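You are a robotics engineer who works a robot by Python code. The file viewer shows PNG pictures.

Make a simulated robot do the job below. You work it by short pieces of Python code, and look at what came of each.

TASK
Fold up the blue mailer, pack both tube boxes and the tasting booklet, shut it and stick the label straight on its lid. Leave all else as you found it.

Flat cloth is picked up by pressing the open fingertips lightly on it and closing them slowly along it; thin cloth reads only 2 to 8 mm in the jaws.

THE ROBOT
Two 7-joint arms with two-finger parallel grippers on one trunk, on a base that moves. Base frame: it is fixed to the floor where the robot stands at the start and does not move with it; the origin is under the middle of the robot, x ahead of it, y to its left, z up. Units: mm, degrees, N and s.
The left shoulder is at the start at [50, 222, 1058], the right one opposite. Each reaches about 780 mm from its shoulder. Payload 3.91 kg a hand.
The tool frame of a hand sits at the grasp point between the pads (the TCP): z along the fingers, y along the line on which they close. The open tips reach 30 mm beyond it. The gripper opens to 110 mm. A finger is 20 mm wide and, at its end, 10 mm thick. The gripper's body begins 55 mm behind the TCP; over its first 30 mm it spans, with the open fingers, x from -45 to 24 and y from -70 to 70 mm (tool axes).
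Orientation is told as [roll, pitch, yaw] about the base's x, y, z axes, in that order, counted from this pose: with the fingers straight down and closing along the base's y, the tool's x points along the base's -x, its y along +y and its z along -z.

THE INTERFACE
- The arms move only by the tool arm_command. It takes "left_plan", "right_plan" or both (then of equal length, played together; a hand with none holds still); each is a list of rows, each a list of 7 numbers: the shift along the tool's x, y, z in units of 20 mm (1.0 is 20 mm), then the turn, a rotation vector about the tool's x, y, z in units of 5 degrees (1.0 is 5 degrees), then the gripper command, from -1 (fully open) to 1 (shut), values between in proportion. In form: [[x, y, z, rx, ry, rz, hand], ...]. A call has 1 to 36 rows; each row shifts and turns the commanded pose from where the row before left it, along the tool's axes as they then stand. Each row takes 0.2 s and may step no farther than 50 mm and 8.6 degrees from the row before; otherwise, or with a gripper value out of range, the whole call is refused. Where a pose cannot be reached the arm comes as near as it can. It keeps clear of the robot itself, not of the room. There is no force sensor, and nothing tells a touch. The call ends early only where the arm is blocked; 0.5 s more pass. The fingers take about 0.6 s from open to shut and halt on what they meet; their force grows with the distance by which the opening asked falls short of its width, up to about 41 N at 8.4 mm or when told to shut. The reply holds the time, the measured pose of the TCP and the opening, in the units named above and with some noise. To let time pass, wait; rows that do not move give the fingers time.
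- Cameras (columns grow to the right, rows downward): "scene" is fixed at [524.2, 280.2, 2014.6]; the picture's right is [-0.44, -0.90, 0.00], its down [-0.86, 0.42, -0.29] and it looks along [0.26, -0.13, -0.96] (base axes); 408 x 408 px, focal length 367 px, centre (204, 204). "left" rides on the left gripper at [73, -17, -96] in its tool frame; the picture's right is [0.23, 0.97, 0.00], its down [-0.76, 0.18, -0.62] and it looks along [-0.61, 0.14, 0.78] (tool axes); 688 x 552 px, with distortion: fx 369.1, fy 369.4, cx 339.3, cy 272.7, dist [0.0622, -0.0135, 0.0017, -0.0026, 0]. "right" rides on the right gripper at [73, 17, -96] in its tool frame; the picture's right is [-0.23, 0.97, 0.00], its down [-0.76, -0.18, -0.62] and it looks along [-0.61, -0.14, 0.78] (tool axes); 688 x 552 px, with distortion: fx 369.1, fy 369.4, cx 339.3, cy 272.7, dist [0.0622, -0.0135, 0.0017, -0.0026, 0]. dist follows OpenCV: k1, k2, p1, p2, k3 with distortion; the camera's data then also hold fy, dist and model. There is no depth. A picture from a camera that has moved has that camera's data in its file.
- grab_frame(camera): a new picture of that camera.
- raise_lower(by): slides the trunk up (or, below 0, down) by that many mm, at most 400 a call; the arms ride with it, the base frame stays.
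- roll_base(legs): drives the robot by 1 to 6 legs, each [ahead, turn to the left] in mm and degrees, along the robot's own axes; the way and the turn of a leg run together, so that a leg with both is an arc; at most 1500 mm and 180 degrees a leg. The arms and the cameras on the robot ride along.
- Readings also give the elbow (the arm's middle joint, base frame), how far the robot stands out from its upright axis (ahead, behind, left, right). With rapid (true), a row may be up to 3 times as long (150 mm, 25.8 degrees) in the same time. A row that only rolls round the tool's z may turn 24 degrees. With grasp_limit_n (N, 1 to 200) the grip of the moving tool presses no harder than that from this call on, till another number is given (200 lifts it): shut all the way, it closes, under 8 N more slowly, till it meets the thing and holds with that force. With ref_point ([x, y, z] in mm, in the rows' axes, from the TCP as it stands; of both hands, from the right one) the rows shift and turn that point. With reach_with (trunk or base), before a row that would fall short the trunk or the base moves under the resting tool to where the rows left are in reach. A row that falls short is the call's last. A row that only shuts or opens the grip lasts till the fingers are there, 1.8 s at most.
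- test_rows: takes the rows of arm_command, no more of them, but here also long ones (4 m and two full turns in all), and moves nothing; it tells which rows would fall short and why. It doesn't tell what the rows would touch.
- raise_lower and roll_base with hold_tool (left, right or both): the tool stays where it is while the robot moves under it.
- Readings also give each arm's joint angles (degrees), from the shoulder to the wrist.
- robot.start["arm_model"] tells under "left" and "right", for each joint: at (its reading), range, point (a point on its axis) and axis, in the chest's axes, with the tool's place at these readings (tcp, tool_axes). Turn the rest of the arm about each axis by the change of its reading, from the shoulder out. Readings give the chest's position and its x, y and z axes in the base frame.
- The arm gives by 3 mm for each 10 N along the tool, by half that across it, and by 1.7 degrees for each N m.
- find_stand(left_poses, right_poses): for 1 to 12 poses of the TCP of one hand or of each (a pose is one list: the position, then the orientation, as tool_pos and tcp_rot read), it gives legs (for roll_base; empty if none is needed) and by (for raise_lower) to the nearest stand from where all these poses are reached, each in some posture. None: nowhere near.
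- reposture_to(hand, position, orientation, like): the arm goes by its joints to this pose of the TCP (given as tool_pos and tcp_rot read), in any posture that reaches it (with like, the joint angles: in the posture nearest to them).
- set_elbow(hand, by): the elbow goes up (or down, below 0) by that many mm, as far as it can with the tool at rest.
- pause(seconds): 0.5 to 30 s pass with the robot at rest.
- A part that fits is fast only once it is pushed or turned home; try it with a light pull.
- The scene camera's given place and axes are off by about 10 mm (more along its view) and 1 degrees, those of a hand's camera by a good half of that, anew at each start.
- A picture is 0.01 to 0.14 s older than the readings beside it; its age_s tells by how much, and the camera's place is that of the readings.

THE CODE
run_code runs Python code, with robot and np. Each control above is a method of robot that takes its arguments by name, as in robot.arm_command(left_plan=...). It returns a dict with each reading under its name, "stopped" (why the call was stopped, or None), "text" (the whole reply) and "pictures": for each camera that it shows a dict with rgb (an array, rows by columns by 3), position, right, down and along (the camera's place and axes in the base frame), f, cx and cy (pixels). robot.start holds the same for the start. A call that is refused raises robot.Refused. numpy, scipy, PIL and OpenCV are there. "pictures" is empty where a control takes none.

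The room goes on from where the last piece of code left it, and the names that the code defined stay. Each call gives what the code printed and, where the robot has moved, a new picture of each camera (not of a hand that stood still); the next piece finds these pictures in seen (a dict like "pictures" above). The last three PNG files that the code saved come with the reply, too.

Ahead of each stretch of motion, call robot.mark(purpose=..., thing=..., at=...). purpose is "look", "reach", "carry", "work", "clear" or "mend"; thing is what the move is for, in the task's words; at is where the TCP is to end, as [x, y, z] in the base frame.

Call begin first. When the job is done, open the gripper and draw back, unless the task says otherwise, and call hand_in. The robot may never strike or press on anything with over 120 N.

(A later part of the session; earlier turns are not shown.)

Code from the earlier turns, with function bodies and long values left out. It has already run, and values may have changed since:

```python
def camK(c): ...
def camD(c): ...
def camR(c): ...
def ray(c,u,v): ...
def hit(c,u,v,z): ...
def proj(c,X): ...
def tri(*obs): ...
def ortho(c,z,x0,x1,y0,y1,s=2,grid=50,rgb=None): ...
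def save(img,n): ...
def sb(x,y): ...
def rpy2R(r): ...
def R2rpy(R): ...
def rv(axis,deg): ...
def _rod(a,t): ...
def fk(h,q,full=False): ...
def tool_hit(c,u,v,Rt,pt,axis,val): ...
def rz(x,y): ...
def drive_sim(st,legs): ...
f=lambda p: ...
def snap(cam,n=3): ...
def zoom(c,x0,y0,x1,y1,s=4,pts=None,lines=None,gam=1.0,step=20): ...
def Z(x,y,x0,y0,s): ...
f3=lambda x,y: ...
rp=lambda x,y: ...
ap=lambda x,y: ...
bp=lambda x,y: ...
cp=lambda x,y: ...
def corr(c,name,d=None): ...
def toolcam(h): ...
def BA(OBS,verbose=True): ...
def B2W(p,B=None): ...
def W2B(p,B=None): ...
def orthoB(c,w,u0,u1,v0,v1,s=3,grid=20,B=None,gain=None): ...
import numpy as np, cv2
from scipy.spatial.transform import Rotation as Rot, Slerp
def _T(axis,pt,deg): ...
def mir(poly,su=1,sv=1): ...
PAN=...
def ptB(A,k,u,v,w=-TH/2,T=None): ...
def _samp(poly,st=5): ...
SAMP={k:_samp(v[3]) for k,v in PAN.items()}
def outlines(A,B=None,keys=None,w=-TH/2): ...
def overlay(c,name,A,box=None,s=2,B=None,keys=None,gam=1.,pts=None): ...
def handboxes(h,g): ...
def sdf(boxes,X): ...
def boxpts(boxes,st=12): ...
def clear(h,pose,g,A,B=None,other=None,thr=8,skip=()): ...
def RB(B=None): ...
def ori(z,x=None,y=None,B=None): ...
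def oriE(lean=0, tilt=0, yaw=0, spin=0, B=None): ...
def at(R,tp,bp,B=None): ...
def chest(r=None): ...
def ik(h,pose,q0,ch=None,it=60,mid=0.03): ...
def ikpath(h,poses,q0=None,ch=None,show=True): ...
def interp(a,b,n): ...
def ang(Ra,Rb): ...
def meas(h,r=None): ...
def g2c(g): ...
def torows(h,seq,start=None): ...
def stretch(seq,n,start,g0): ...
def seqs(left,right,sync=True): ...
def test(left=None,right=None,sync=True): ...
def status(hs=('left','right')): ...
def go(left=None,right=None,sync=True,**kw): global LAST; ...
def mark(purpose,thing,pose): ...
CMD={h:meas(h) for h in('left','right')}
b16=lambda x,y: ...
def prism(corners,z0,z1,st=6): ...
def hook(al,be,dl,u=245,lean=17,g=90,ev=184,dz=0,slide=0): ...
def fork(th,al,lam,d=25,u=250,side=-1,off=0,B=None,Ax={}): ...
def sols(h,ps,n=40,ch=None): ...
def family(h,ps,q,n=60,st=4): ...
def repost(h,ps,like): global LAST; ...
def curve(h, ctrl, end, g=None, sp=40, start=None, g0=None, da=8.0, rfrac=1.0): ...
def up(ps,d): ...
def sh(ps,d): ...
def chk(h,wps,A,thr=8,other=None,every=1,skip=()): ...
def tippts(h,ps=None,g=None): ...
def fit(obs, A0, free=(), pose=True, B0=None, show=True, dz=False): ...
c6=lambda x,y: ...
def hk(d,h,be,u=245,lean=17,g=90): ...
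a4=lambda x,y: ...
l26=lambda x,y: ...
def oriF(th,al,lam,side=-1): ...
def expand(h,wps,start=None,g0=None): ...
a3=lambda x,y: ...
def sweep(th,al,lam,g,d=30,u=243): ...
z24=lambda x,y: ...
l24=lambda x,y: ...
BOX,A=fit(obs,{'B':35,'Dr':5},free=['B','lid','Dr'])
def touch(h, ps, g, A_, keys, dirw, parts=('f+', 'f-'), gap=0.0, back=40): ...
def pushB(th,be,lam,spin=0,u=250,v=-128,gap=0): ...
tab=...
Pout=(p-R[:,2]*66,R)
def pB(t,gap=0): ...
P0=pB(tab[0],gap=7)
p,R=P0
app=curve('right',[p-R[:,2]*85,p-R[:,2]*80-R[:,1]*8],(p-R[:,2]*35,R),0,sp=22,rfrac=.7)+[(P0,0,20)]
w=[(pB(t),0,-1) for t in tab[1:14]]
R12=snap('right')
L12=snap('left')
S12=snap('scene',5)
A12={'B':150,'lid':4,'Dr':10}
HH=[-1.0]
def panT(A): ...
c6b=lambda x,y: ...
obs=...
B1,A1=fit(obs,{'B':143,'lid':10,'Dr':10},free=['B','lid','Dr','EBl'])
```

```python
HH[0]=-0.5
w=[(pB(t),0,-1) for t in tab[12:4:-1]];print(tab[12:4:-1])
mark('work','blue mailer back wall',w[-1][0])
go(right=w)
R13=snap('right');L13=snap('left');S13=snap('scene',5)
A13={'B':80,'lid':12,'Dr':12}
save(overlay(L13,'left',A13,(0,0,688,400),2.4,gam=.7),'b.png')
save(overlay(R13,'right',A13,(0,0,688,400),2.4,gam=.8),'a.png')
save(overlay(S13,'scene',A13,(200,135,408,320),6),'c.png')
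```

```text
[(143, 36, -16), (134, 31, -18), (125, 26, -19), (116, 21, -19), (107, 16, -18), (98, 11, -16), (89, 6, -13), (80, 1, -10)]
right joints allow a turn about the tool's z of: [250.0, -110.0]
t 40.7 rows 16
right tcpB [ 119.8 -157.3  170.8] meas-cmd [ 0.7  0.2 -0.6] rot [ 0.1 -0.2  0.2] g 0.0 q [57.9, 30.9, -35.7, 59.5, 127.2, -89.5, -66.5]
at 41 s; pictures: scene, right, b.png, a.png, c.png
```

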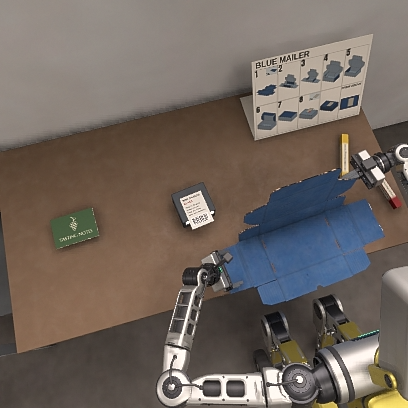

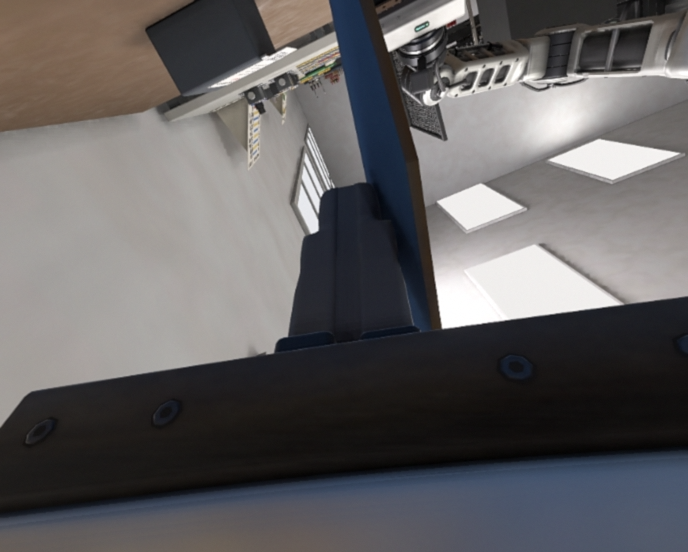

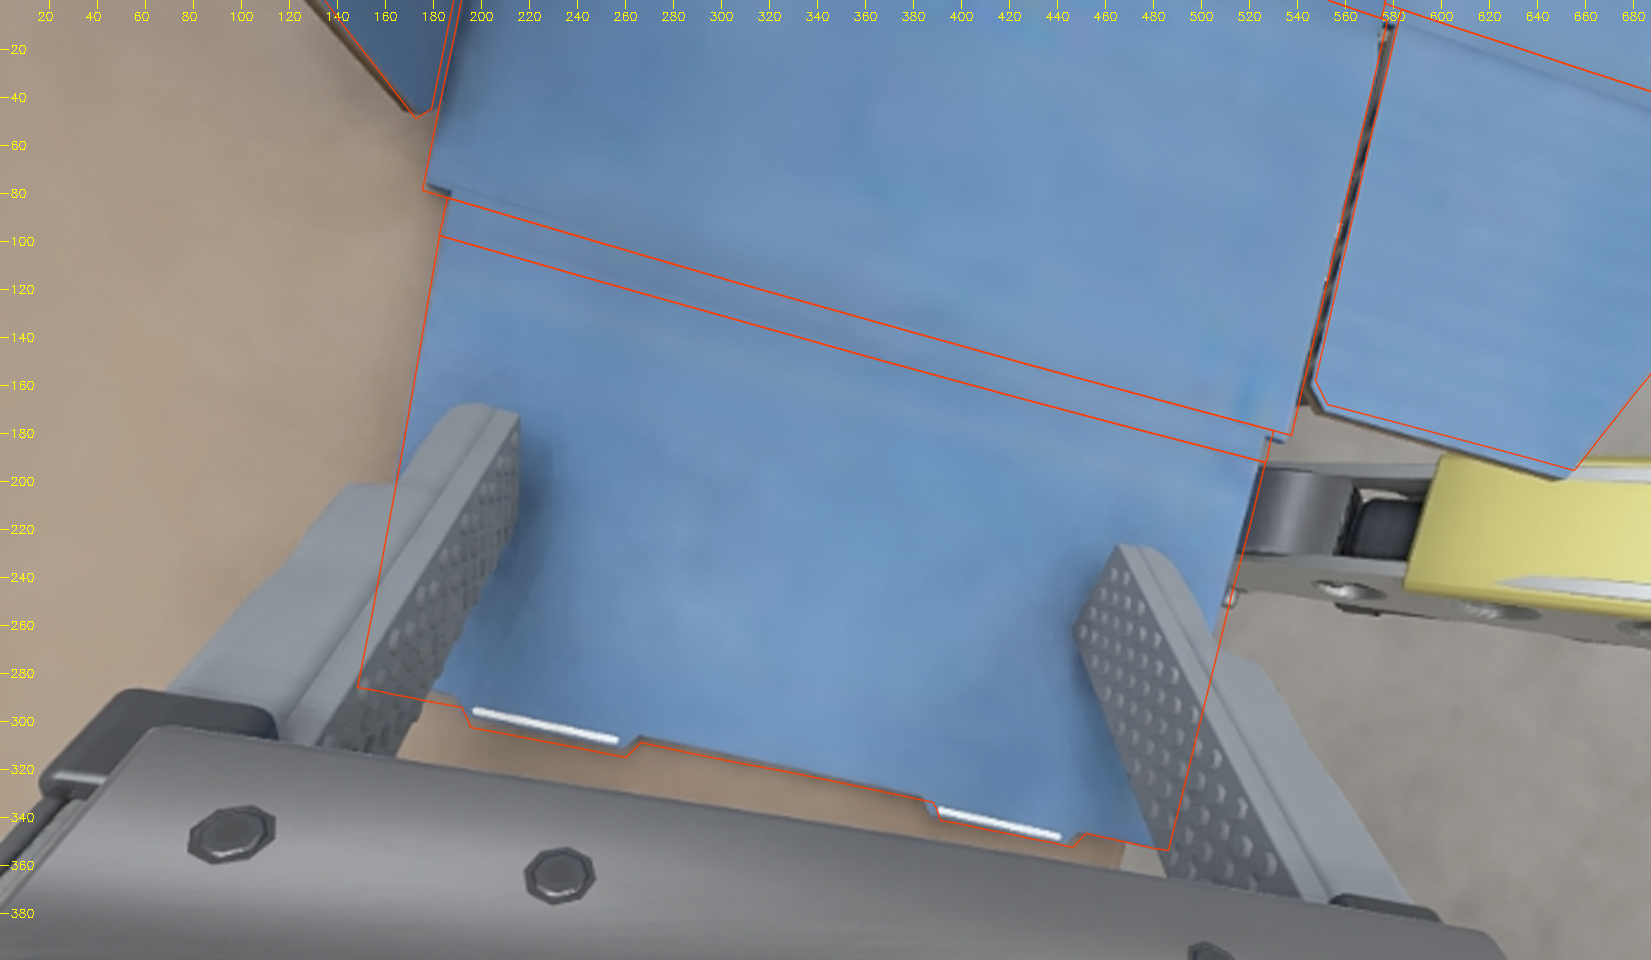

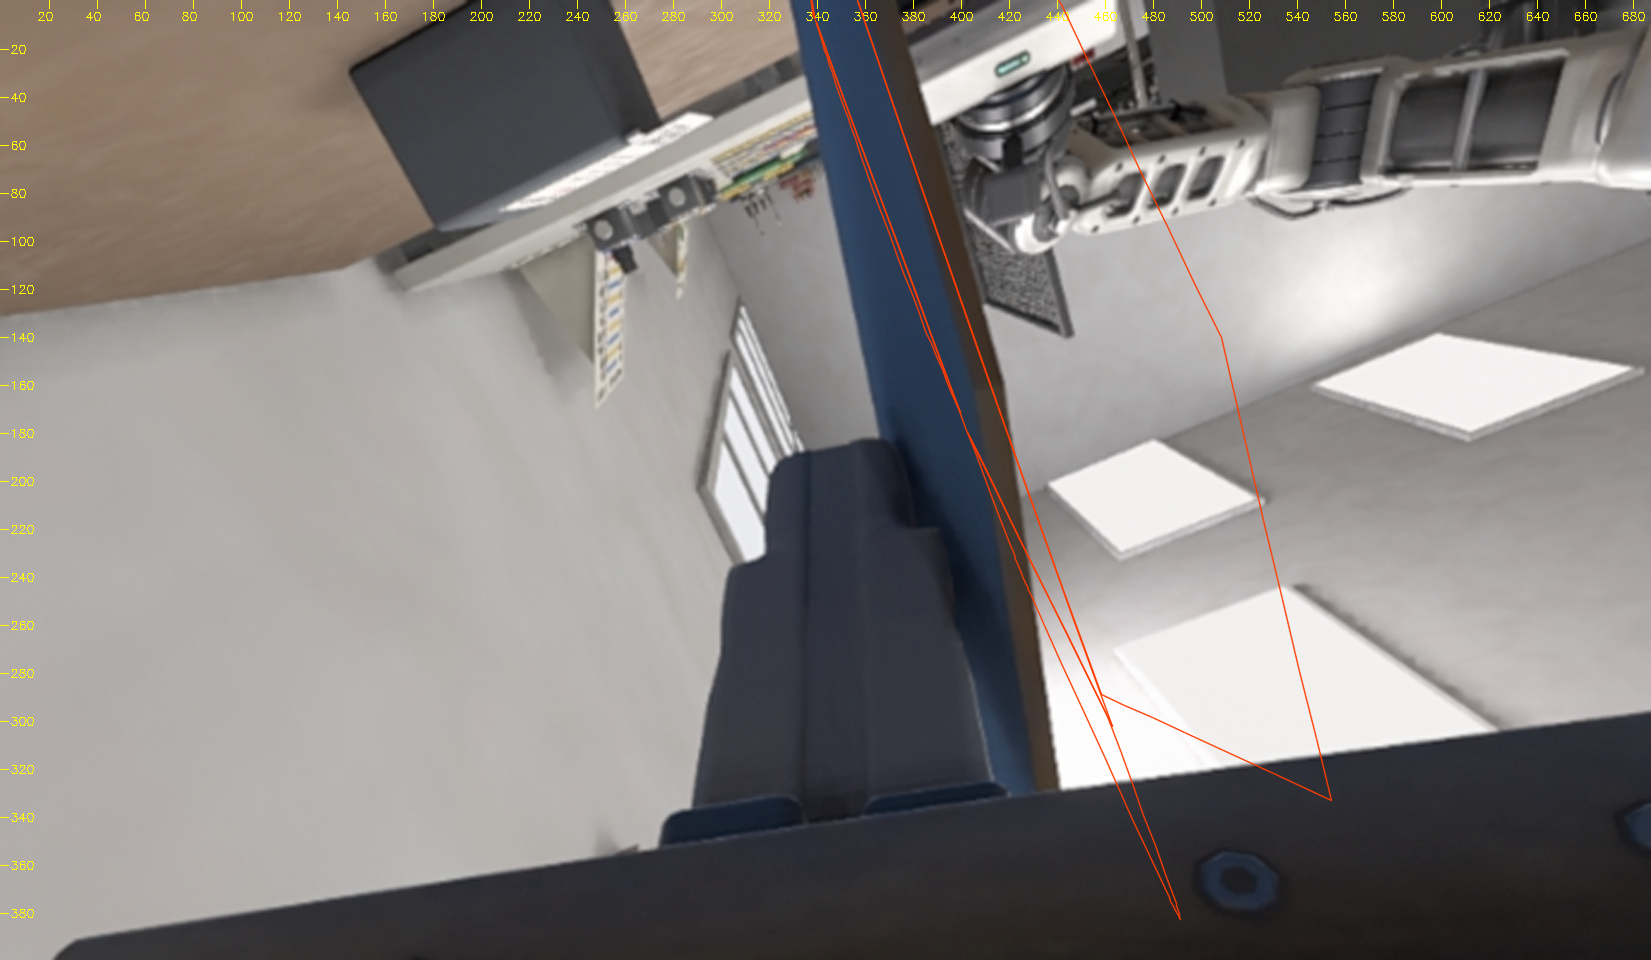

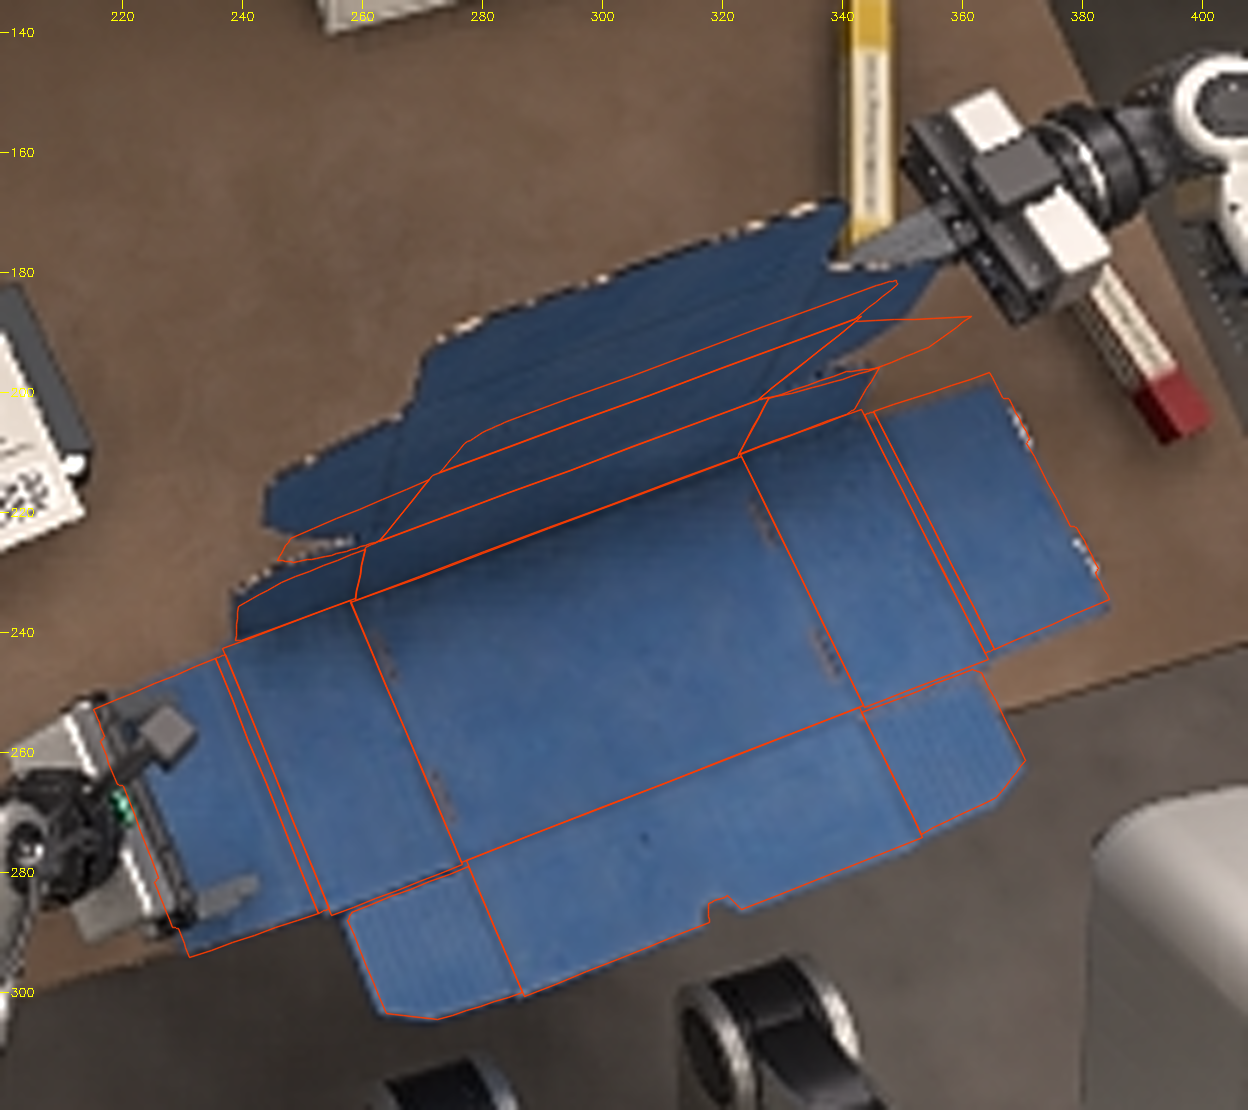

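```python
c6c=lambda x,y:Z(x,y,200,135,6)
obs=[('right',R13,'Dr',223.5,-183,z24(1003,381)),('scene',S13,'Dl',280.6,183.2,c6c(266,487)),('scene',S13,'Dl',223.5,183,c6c(263,524)),('scene',S13,'Dr',280.6,-183.2,c6c(937,262)),('scene',S13,'lid',311,-111,c6c(828,262)),('scene',S13,'lid',311,111,c6c(405,414)),
('scene',S13,'EBl',139.1,197.2,c6c(231,597)),('scene',S13,'Ir',42,-288.4,c6c(1019,429)),('scene',S13,'Ir',-42,-288.4,c6c(1085,557)),('scene',S13,'F',-157.4,-122.8,c6c(921,837)),('scene',S13,'F',-157.4,122.8,c6c(524,994)),
('left',L13,'Ol',80.3,204.5,z24(424,186)),('left',L13,'Ol',-80.3,204.5,z24(1284,437)),('left',L13,'Il',54.2,288.4,z24(475,711)),('left',L13,'Il',-54.2,288.4,z24(1059,836))]
B1,A1=fit(obs,{'B':77,'lid':5,'Dr':5},free=['B','lid','Dr','Dl'])
save(overlay(R13,'right',A1,(200,0,560,400),2.4,gam=.7,B=B1),'a.png')
save(overlay(S13,'scene',A1,(200,135,408,320),6,B=B1,gam=.7),'c.png')
save(zoom(S13,225,155,375,250,10,gam=.6),'b.png')
```

```text
box [ 593.78 -116.36  782.     -4.91] shift in box frame [-1.1  0.1  0. ] {'B': 76.7, 'lid': 3.6, 'Dr': 9.2, 'Dl': -1.9} res [0.8 1.7 1.  2.1 1.9 1.7 1.9 1.8 1.3 1.2 0.9 2.2 3.2 2.3 3. ]
at 41 s; pictures: a.png, c.png, b.png
```

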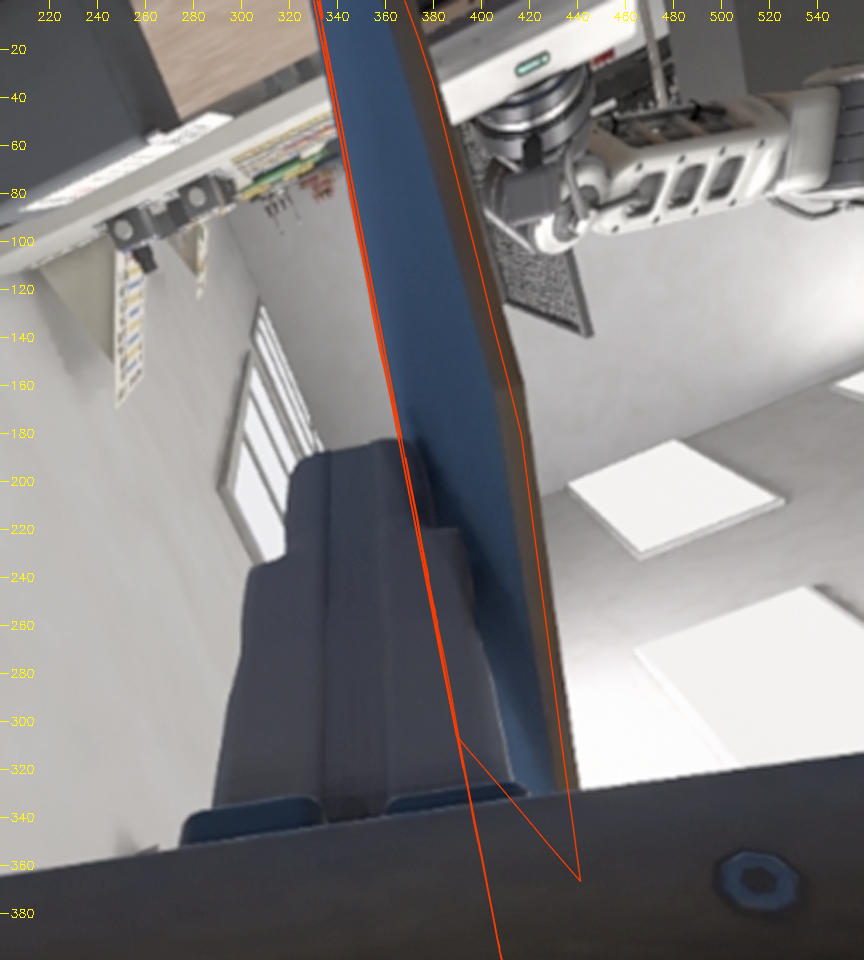

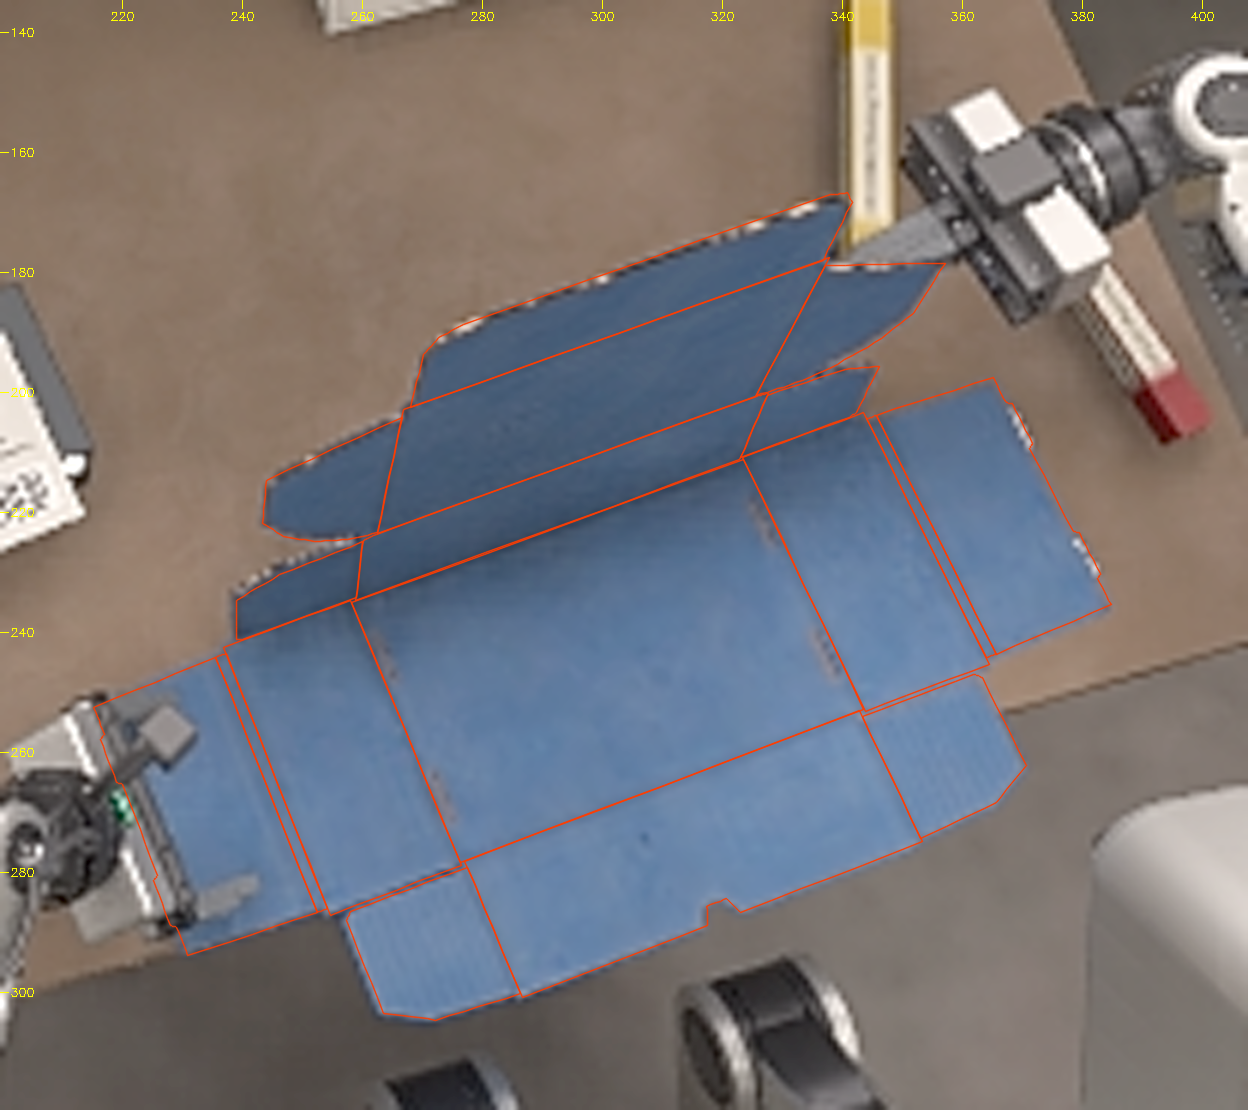

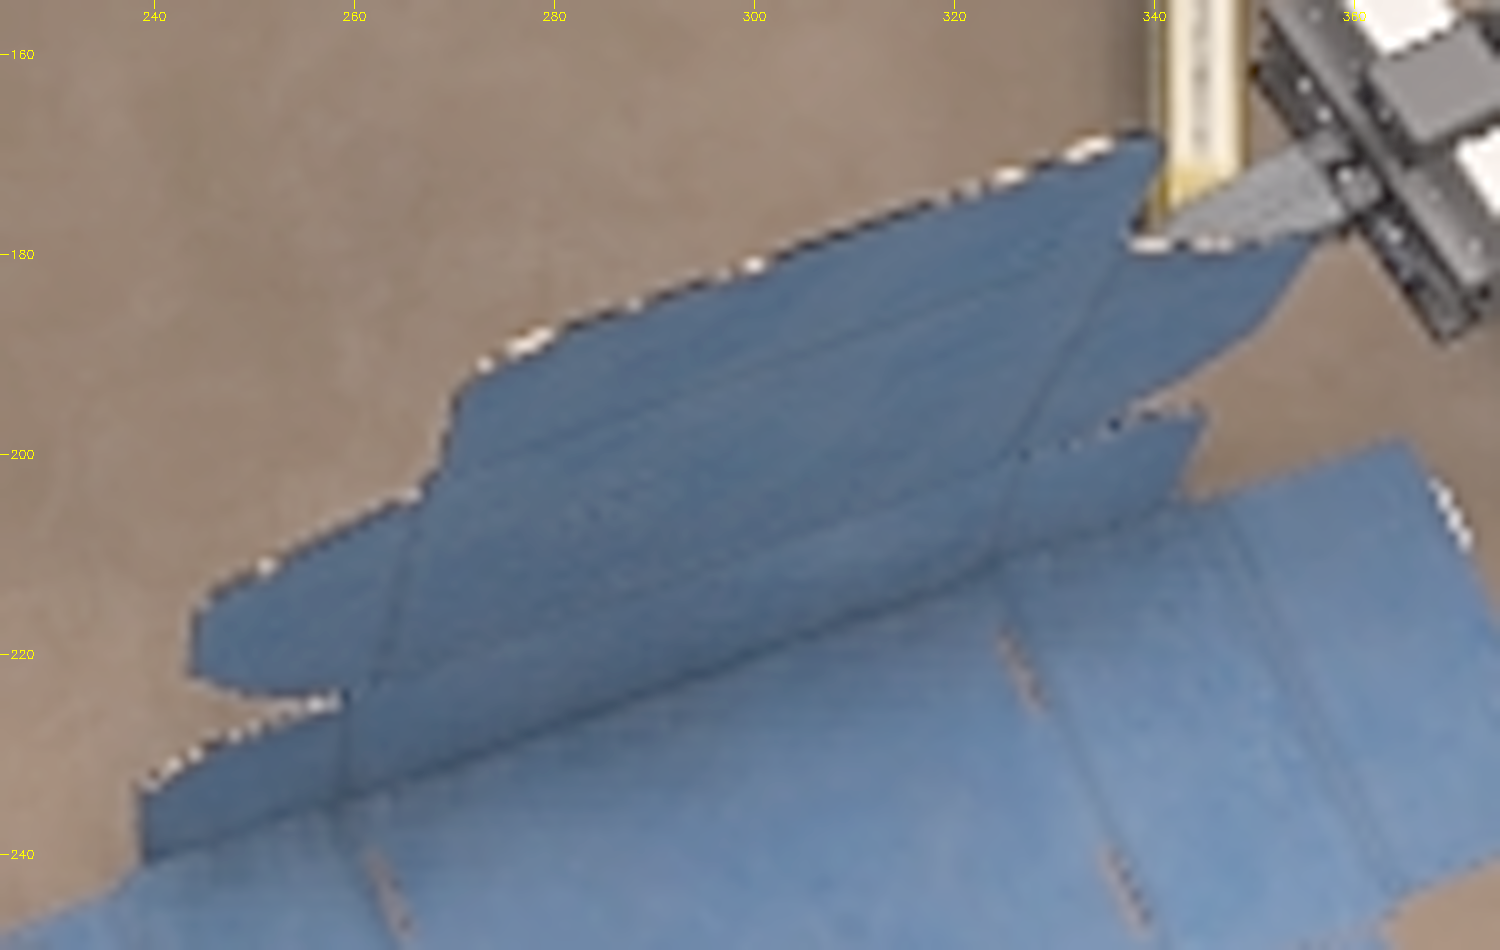

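```python
BOX=B1.copy();A=A1
def pBo(t,v,gap=0): return pushB(*t,v=v,gap=gap)
w=[(pBo(tab[4],-135),0,-1),(pBo(tab[3],-145),0,-1),(pBo(tab[2],-165),0,-1)]
p,R=w[-1][0];w.append(((p-R[:,2]*38,R),0,-1))
chk('right',w,{'B':50,'Dr':9},thr=10)
mark('clear','blue mailer lid',w[-1][0])
go(right=w)
R14=snap('right');L14=snap('left');S14=snap('scene',5)
A14={'B':55,'lid':2,'Dr':9}
save(overlay(R14,'right',A14,(0,0,688,400),2.4,gam=.8),'a.png')
save(overlay(S14,'scene',A14,(200,125,408,310),6),'c.png')
```

```text
right 3 {'f-:Dr': 3.2}
  right 4 {'f+:Dr': 6.1, 'f-:Dr': -2.2}
  right 5 {'f+:Dr': -4.3, 'f-:Dr': 0.5}
right joints allow a turn about the tool's z of: [230.0, -120.0]
t 42.6 rows 7
right tcpB [ 170.5 -230.4  141.1] meas-cmd [-0.9  0.6  0. ] rot [ 0.1 -0.1  0.2] g 0.0 q [58.5, 33.2, -35.6, 45.4, 129.7, -84.3, -48.8]
at 43 s; pictures: scene, right, a.png, c.png
```

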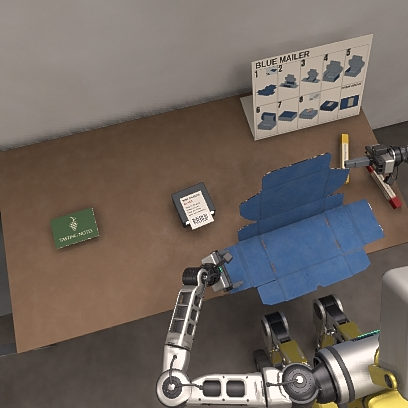

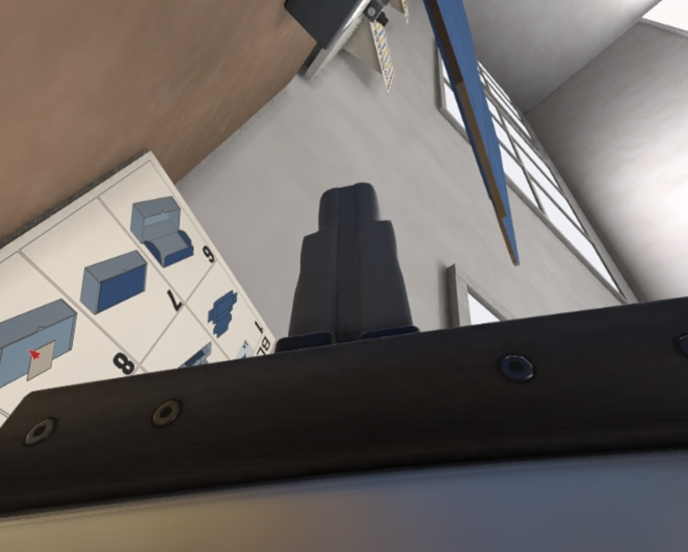

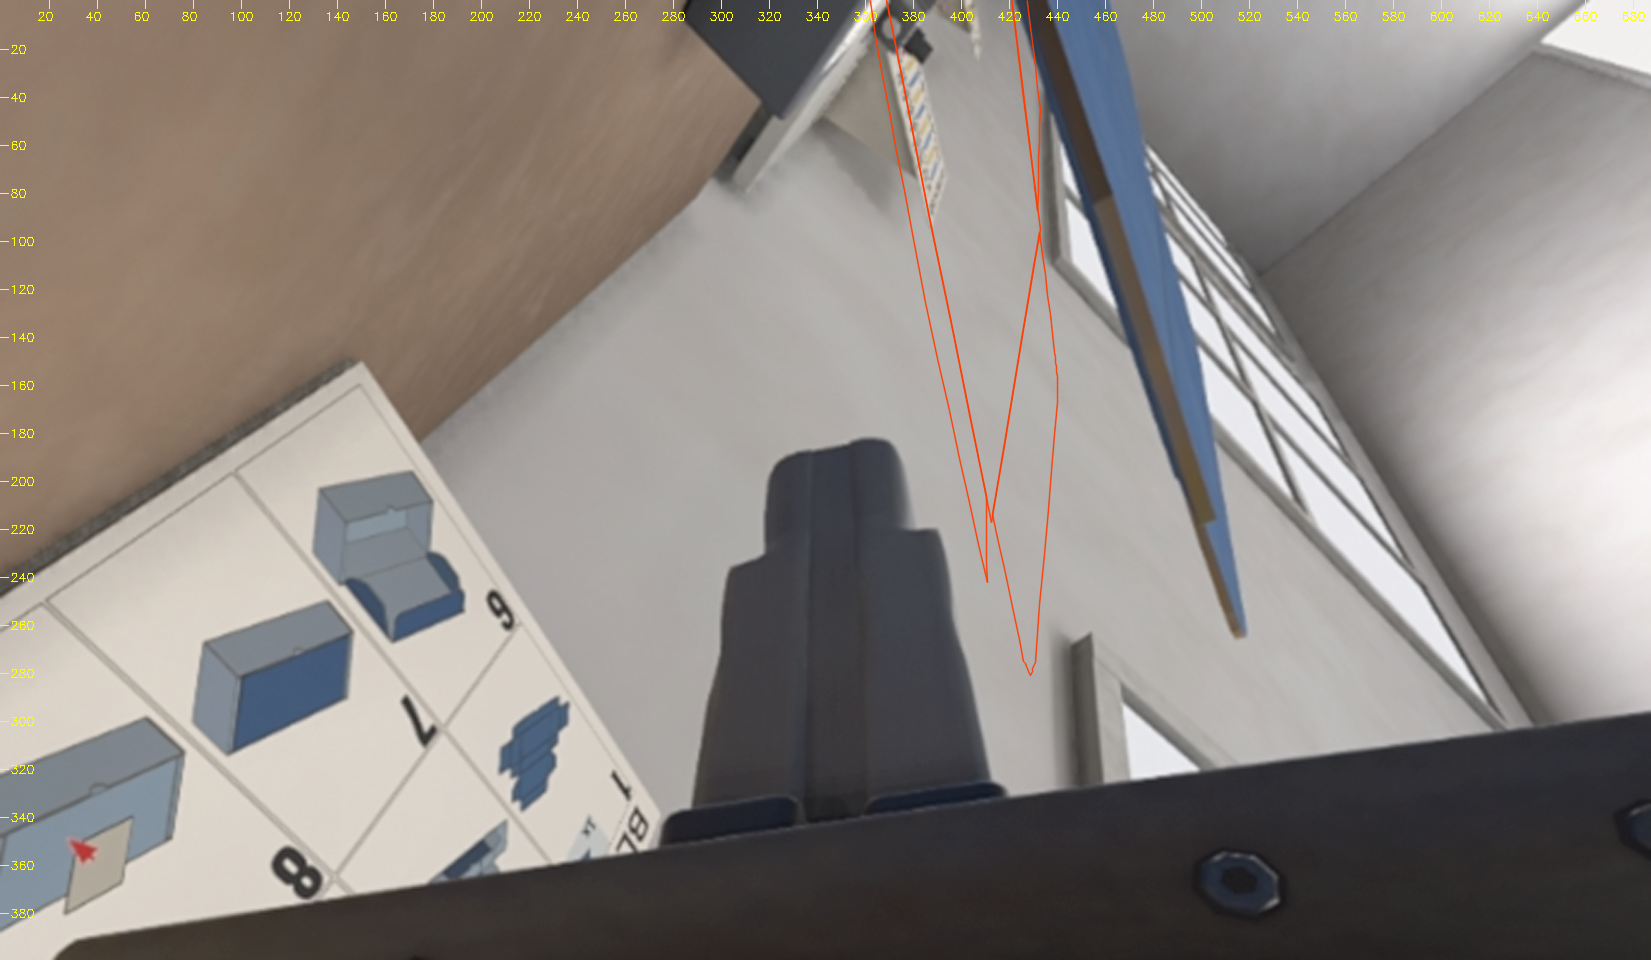

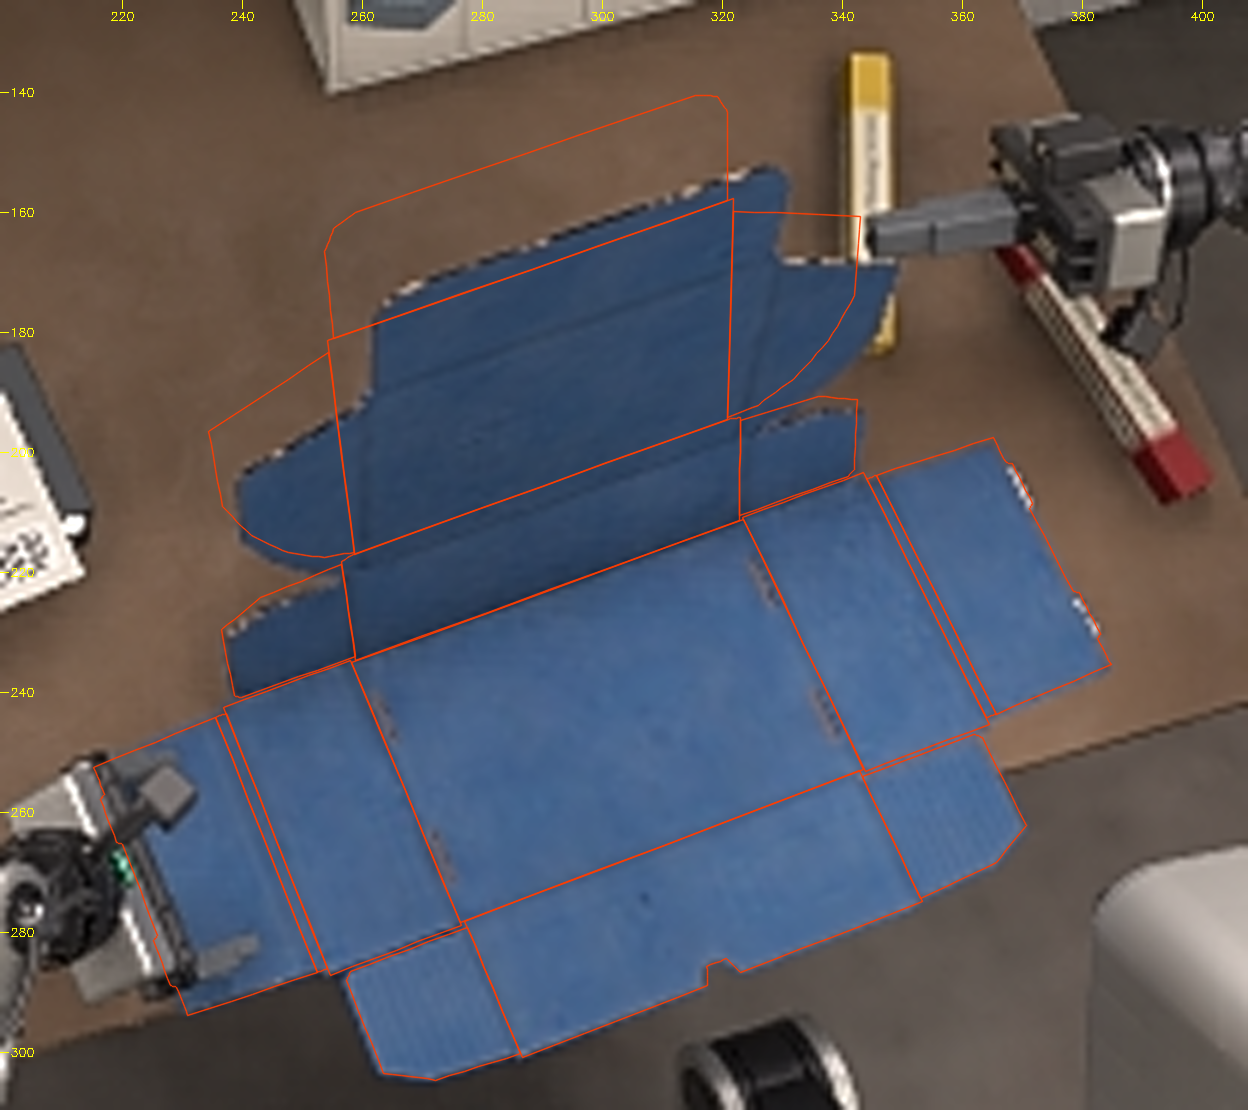

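```python
obs=[('right',R14,'Dr',223.5,-183,z24(1111,196)),('right',R14,'Dr',280.6,-183.2,z24(1216,519)),('scene',S14,'Dl',280.6,183.2,c6(236,482)),('scene',S14,'Dl',223.5,183,c6(239,535)),('scene',S14,'Dr',280.6,-183.2,c6(897,262)),('scene',S14,'lid',311,-111,c6(779,259)),('scene',S14,'lid',311,111,c6(371,399)),
('scene',S14,'EBl',139.1,197.2,c6(223,635)),('scene',S14,'EBr',139.1,-197.2,c6(863,412))]
_,A=fit(obs,{'B':68,'lid':2,'Dr':9},free=['B','lid','Dr'],pose=False)
save(overlay(S14,'scene',A,(200,125,408,310),6),'c.png')
save(zoom(R14['rgb'][::-1,::-1].copy(),380,150,688,420,5),'a.png')
```

```text
box [ 593.78 -116.36  782.     -4.91] shift in box frame [0. 0. 0.] {'B': 63.0, 'lid': 6.7, 'Dr': 9.8} res [4.6 1.3 0.7 3.1 1.2 1.7 0.4 2.  1.1]
at 43 s; pictures: c.png, a.png
```

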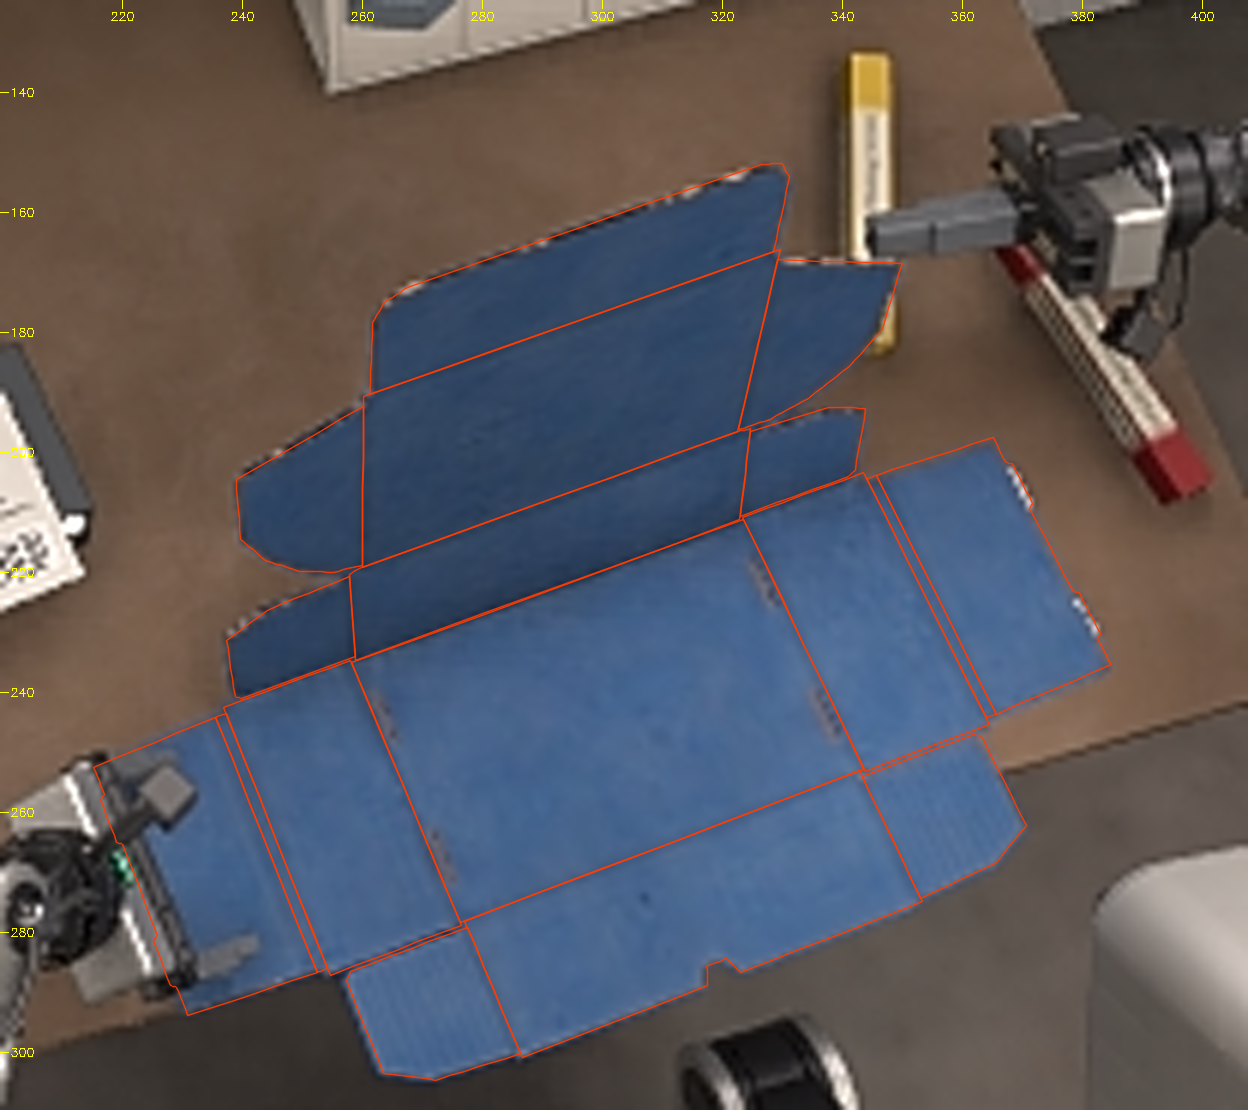

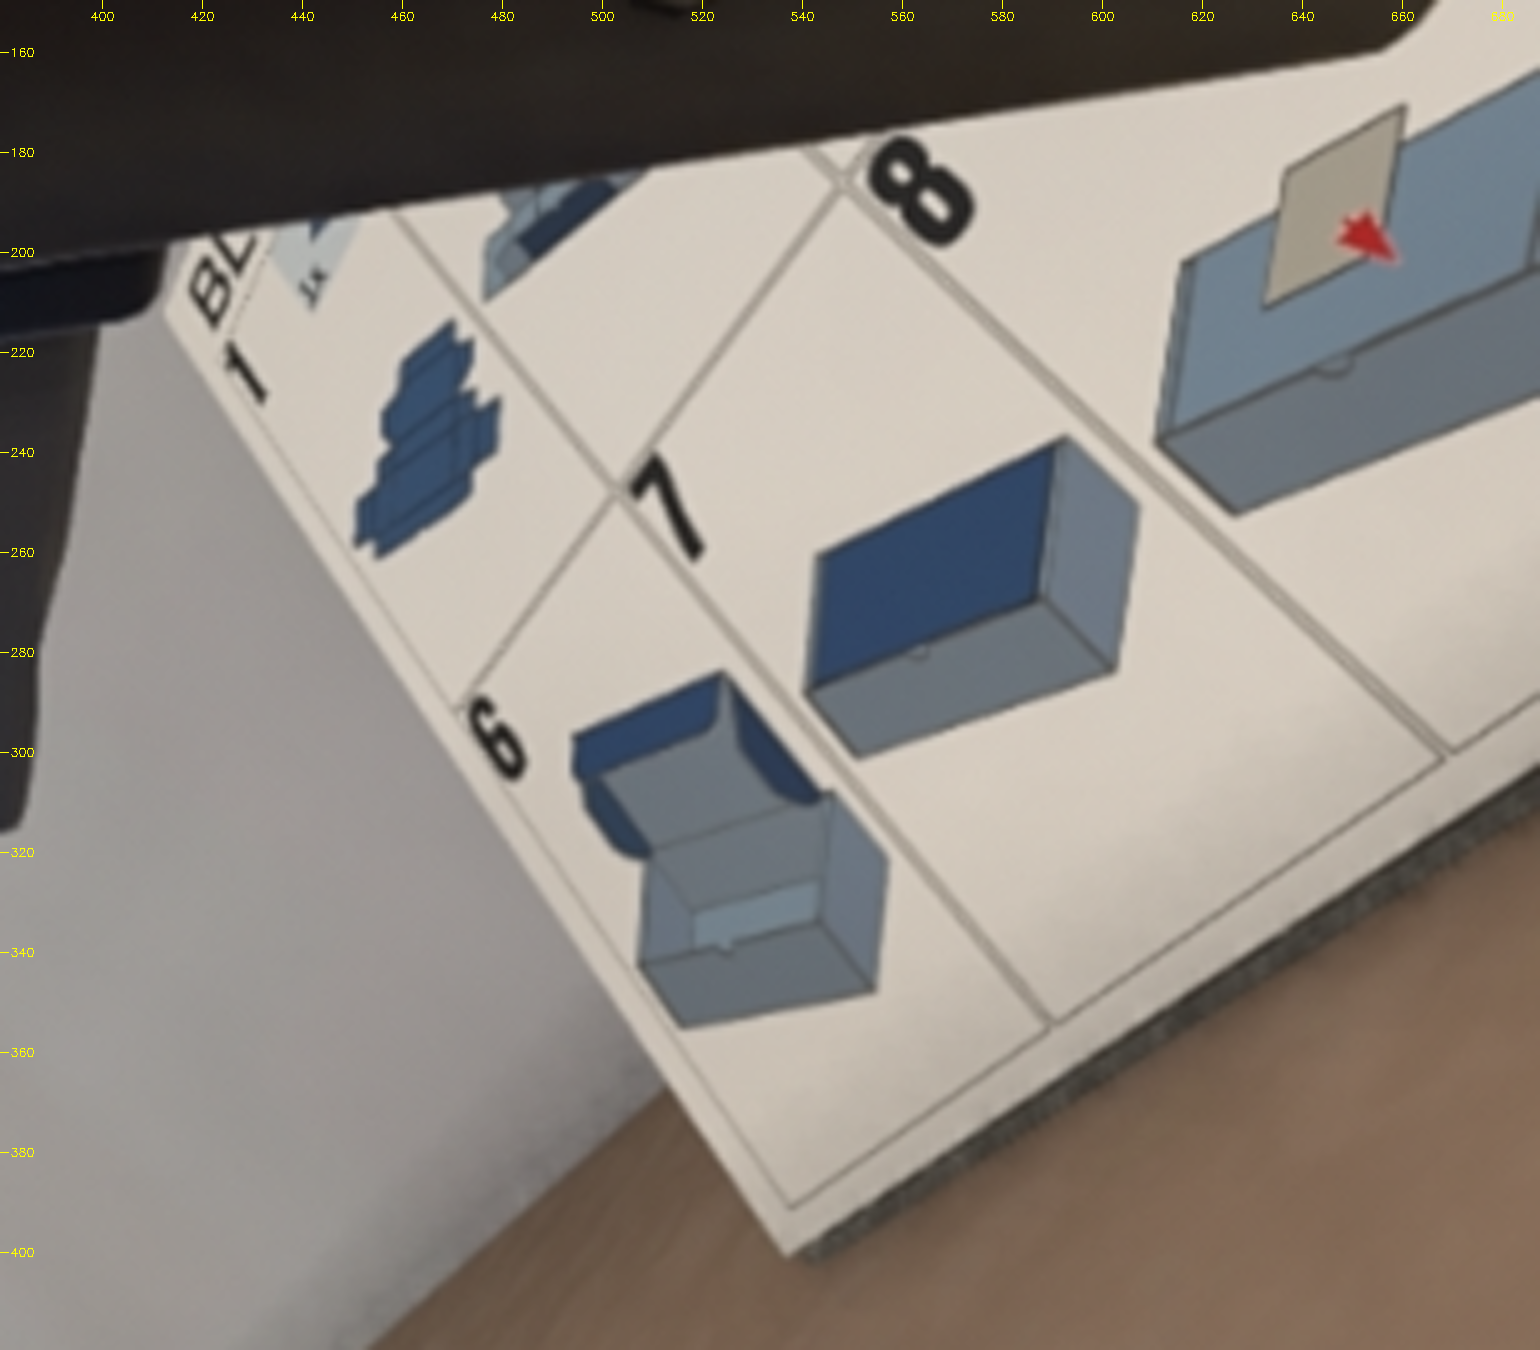

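```python
A={'B':64,'lid':5.5,'Dr':9.8}
def pushE(h,k,A_,R,s=26,e=56,gap=0,g=0):
    su=1 if k[1]=='B' else -1;sv=1 if k[2]=='l' else -1
    T=panT(A_)[k];ps=at(R,(0,0,30),(T@[su*(79+s),sv*(122.6+e),0,1])[:3])
    return touch(h,ps,g,A_,[k],RB()@T[:3,2],gap=gap,back=30)
def slerp(keys,x):
    xs=[k[0] for k in keys];return Slerp(xs,Rot.from_matrix([k[1] for k in keys]))(np.clip(x,xs[0],xs[-1])).as_matrix()
OK_=[(0,oriE(tilt=52,lean=-17)),(50,oriE(tilt=48,lean=8)),(100,oriE(tilt=32,lean=30)),(140,oriE(tilt=15,lean=42)),(170,oriE(tilt=8,lean=46))]
def wallB(g): return 64+8*np.cos(np.radians(g))*min(1,g/10)
PE=[]
for g in (0,15,30,45,60,75,90,105,120,135,150,165):
    A_=dict(A,B=wallB(g),EBr=g);PE.append((pushE('right','EBr',A_,slerp(OK_,g)),A_))
    print(g,W2B(PE[-1][0][0]).round(0),clear('right',PE[-1][0],0,A_,thr=14))
ikpath('right',[CMD['right']]+[p[0] for p in PE[::2]])
P0=pushE('right','EBr',A,OK_[0][1],gap=7);p,R=P0
app=curve('right',[p-R[:,2]*70],P0,0,sp=25,rfrac=.85)
chk('right',app,A,thr=14);test(right=app+[(q[0],0,-1) for q in PE[1:]])
```

```text
0 [ 113. -201.   34.] {'f+:EBr': 0.0, 'f-:EBr': 4.7, 'f-:table': 9.2, 'body:yel': -0.1, 'body:table': 12.7}
15 [  90. -203.   44.] {'f+:EBr': 0.0, 'f-:EBr': 2.4}
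30 [  73. -200.   49.] {'f+:EBr': 0.0, 'f-:EBr': 3.5}
45 [  57. -195.   54.] {'f+:EBr': 0.0, 'f-:EBr': 6.3}
60 [  43. -182.   60.] {'f+:EBr': 0.0, 'f-:EBr': 6.1}
75 [  33. -166.   66.] {'f+:EBr': 0.0, 'f-:EBr': 5.6}
90 [  27. -150.   69.] {'f+:EBr': 0.0, 'f-:EBr': 7.6}
105 [  26. -130.   71.] {'f+:EBr': 0.0, 'f-:EBr': 7.0}
120 [  29. -111.   70.] {'f+:EBr': 0.0, 'f-:EBr': 6.2}
135 [ 35. -95.  67.] {'f+:EBr': 0.0, 'f-:EBr': 4.8}
150 [ 46. -81.  60.] {'f+:EBr': 0.0, 'f-:EBr': 2.3}
165 [ 57. -73.  52.] {'f+:EBr': 0.0, 'f-:EBr': 0.8}
0 [ 58.  32. -33.  46. 127. -85. -48.] 0.0 elbow [-154. -368.  154.]
1 [  68.   25.  -59.   34.  112. -103.   -4.] 0.0 elbow [-117. -331.  181.]
2 [ 55.  47. -54.  77. 113. -80.  15.] 0.0 elbow [-199. -420.  163.]
3 [ 49.  58. -53. 103. 102. -61.  31.] 0.0 elbow [-248. -455.  171.]
4 [ 50.  59. -57. 121.  72. -55.  59.] 0.0 elbow [-251. -459.  178.]
5 [ 53.  49. -63. 127.  43. -69.  77.] 0.0 elbow [-211. -426.  158.]
6 [ 57.  37. -72. 124.  27. -80.  80.] 0.0 elbow [-171. -383.  145.]
  right 6 {'f+:EBr': 11.0}
  right 7 {'f+:EBr': 9.2, 'f-:EBr': 13.0}
  right 8 {'f+:EBr': 8.4, 'f-:EBr': 11.7, 'body:yel': 4.7}
  right 9 {'f+:EBr': 7.0, 'f+:table': 13.2, 'f-:EBr': 11.7, 'f-:table': 6.1, 'body:yel': -3.5, 'body:table': 9.6}
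21 rows: every row is in reach
at 43 s; pictures: scene
```

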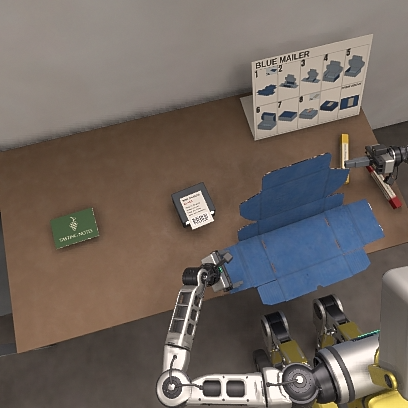

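```python
OK_=[(0,oriE(tilt=42,lean=-17)),(50,oriE(tilt=44,lean=8)),(100,oriE(tilt=32,lean=30)),(140,oriE(tilt=15,lean=42)),(170,oriE(tilt=8,lean=46))]
PE={}
for g in (0,15,30,45,60,75,90,105,120,132,143,155,165):
    A_=dict(A,B=wallB(g),EBr=g);PE[g]=(pushE('right','EBr',A_,slerp(OK_,g),s=33-min(g,60)/10),A_)
    print(g,clear('right',PE[g][0],0,A_,thr=14,skip=('EBr',)))
P0=pushE('right','EBr',A,OK_[0][1],gap=6,s=33);p,R=P0
app=curve('right',[p-R[:,2]*70],P0,0,sp=25,rfrac=.85)
chk('right',app,A,thr=12)
w=app+[(PE[g][0],0,-1) for g in (15,30,45,60,75,90,105,120,132,143)]
ok=all(v>6 for q in app[-3:] for k,v in clear('right',q[0],0,A,thr=12,skip=('EBr',)).items());print(ok)
if ok:
    mark('work','blue mailer back right ear',w[-1][0]);go(right=w)
    R15=snap('right');S15=snap('scene',5)
    save(overlay(R15,'right',PE[143][1],(0,0,688,400),2.4,gam=.8),'a.png')
    save(overlay(S15,'scene',PE[143][1],(200,125,408,310),6),'c.png')
```

```text
0 {'body:Dr': 12.1, 'body:yel': 11.1}
15 {'body:Dr': 12.9}
30 {'body:Dr': 10.4}
45 {}
60 {}
75 {}
90 {}
105 {}
120 {}
132 {}
143 {}
155 {}
165 {}
  right 7 {'f+:EBr': 9.7}
  right 8 {'f+:EBr': 7.9, 'f-:EBr': 11.0}
  right 9 {'f+:EBr': 7.5, 'f-:EBr': 10.4}
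  right 10 {'f+:EBr': 6.0, 'f-:EBr': 10.4, 'body:yel': 8.1}
True
right joints allow a turn about the tool's z of: [150.0, -320.0]
t 47.3 rows 21
right tcpB [ 40.2 -86.8  65.2] meas-cmd [-0.2  0.5  0.6] rot [ 0.1 -0.  -0.2] g 0.0 q [58.6, 40.1, -72.5, 125.7, 29.8, -78.2, 82.3]
at 47 s; pictures: scene, right, a.png, c.png
```

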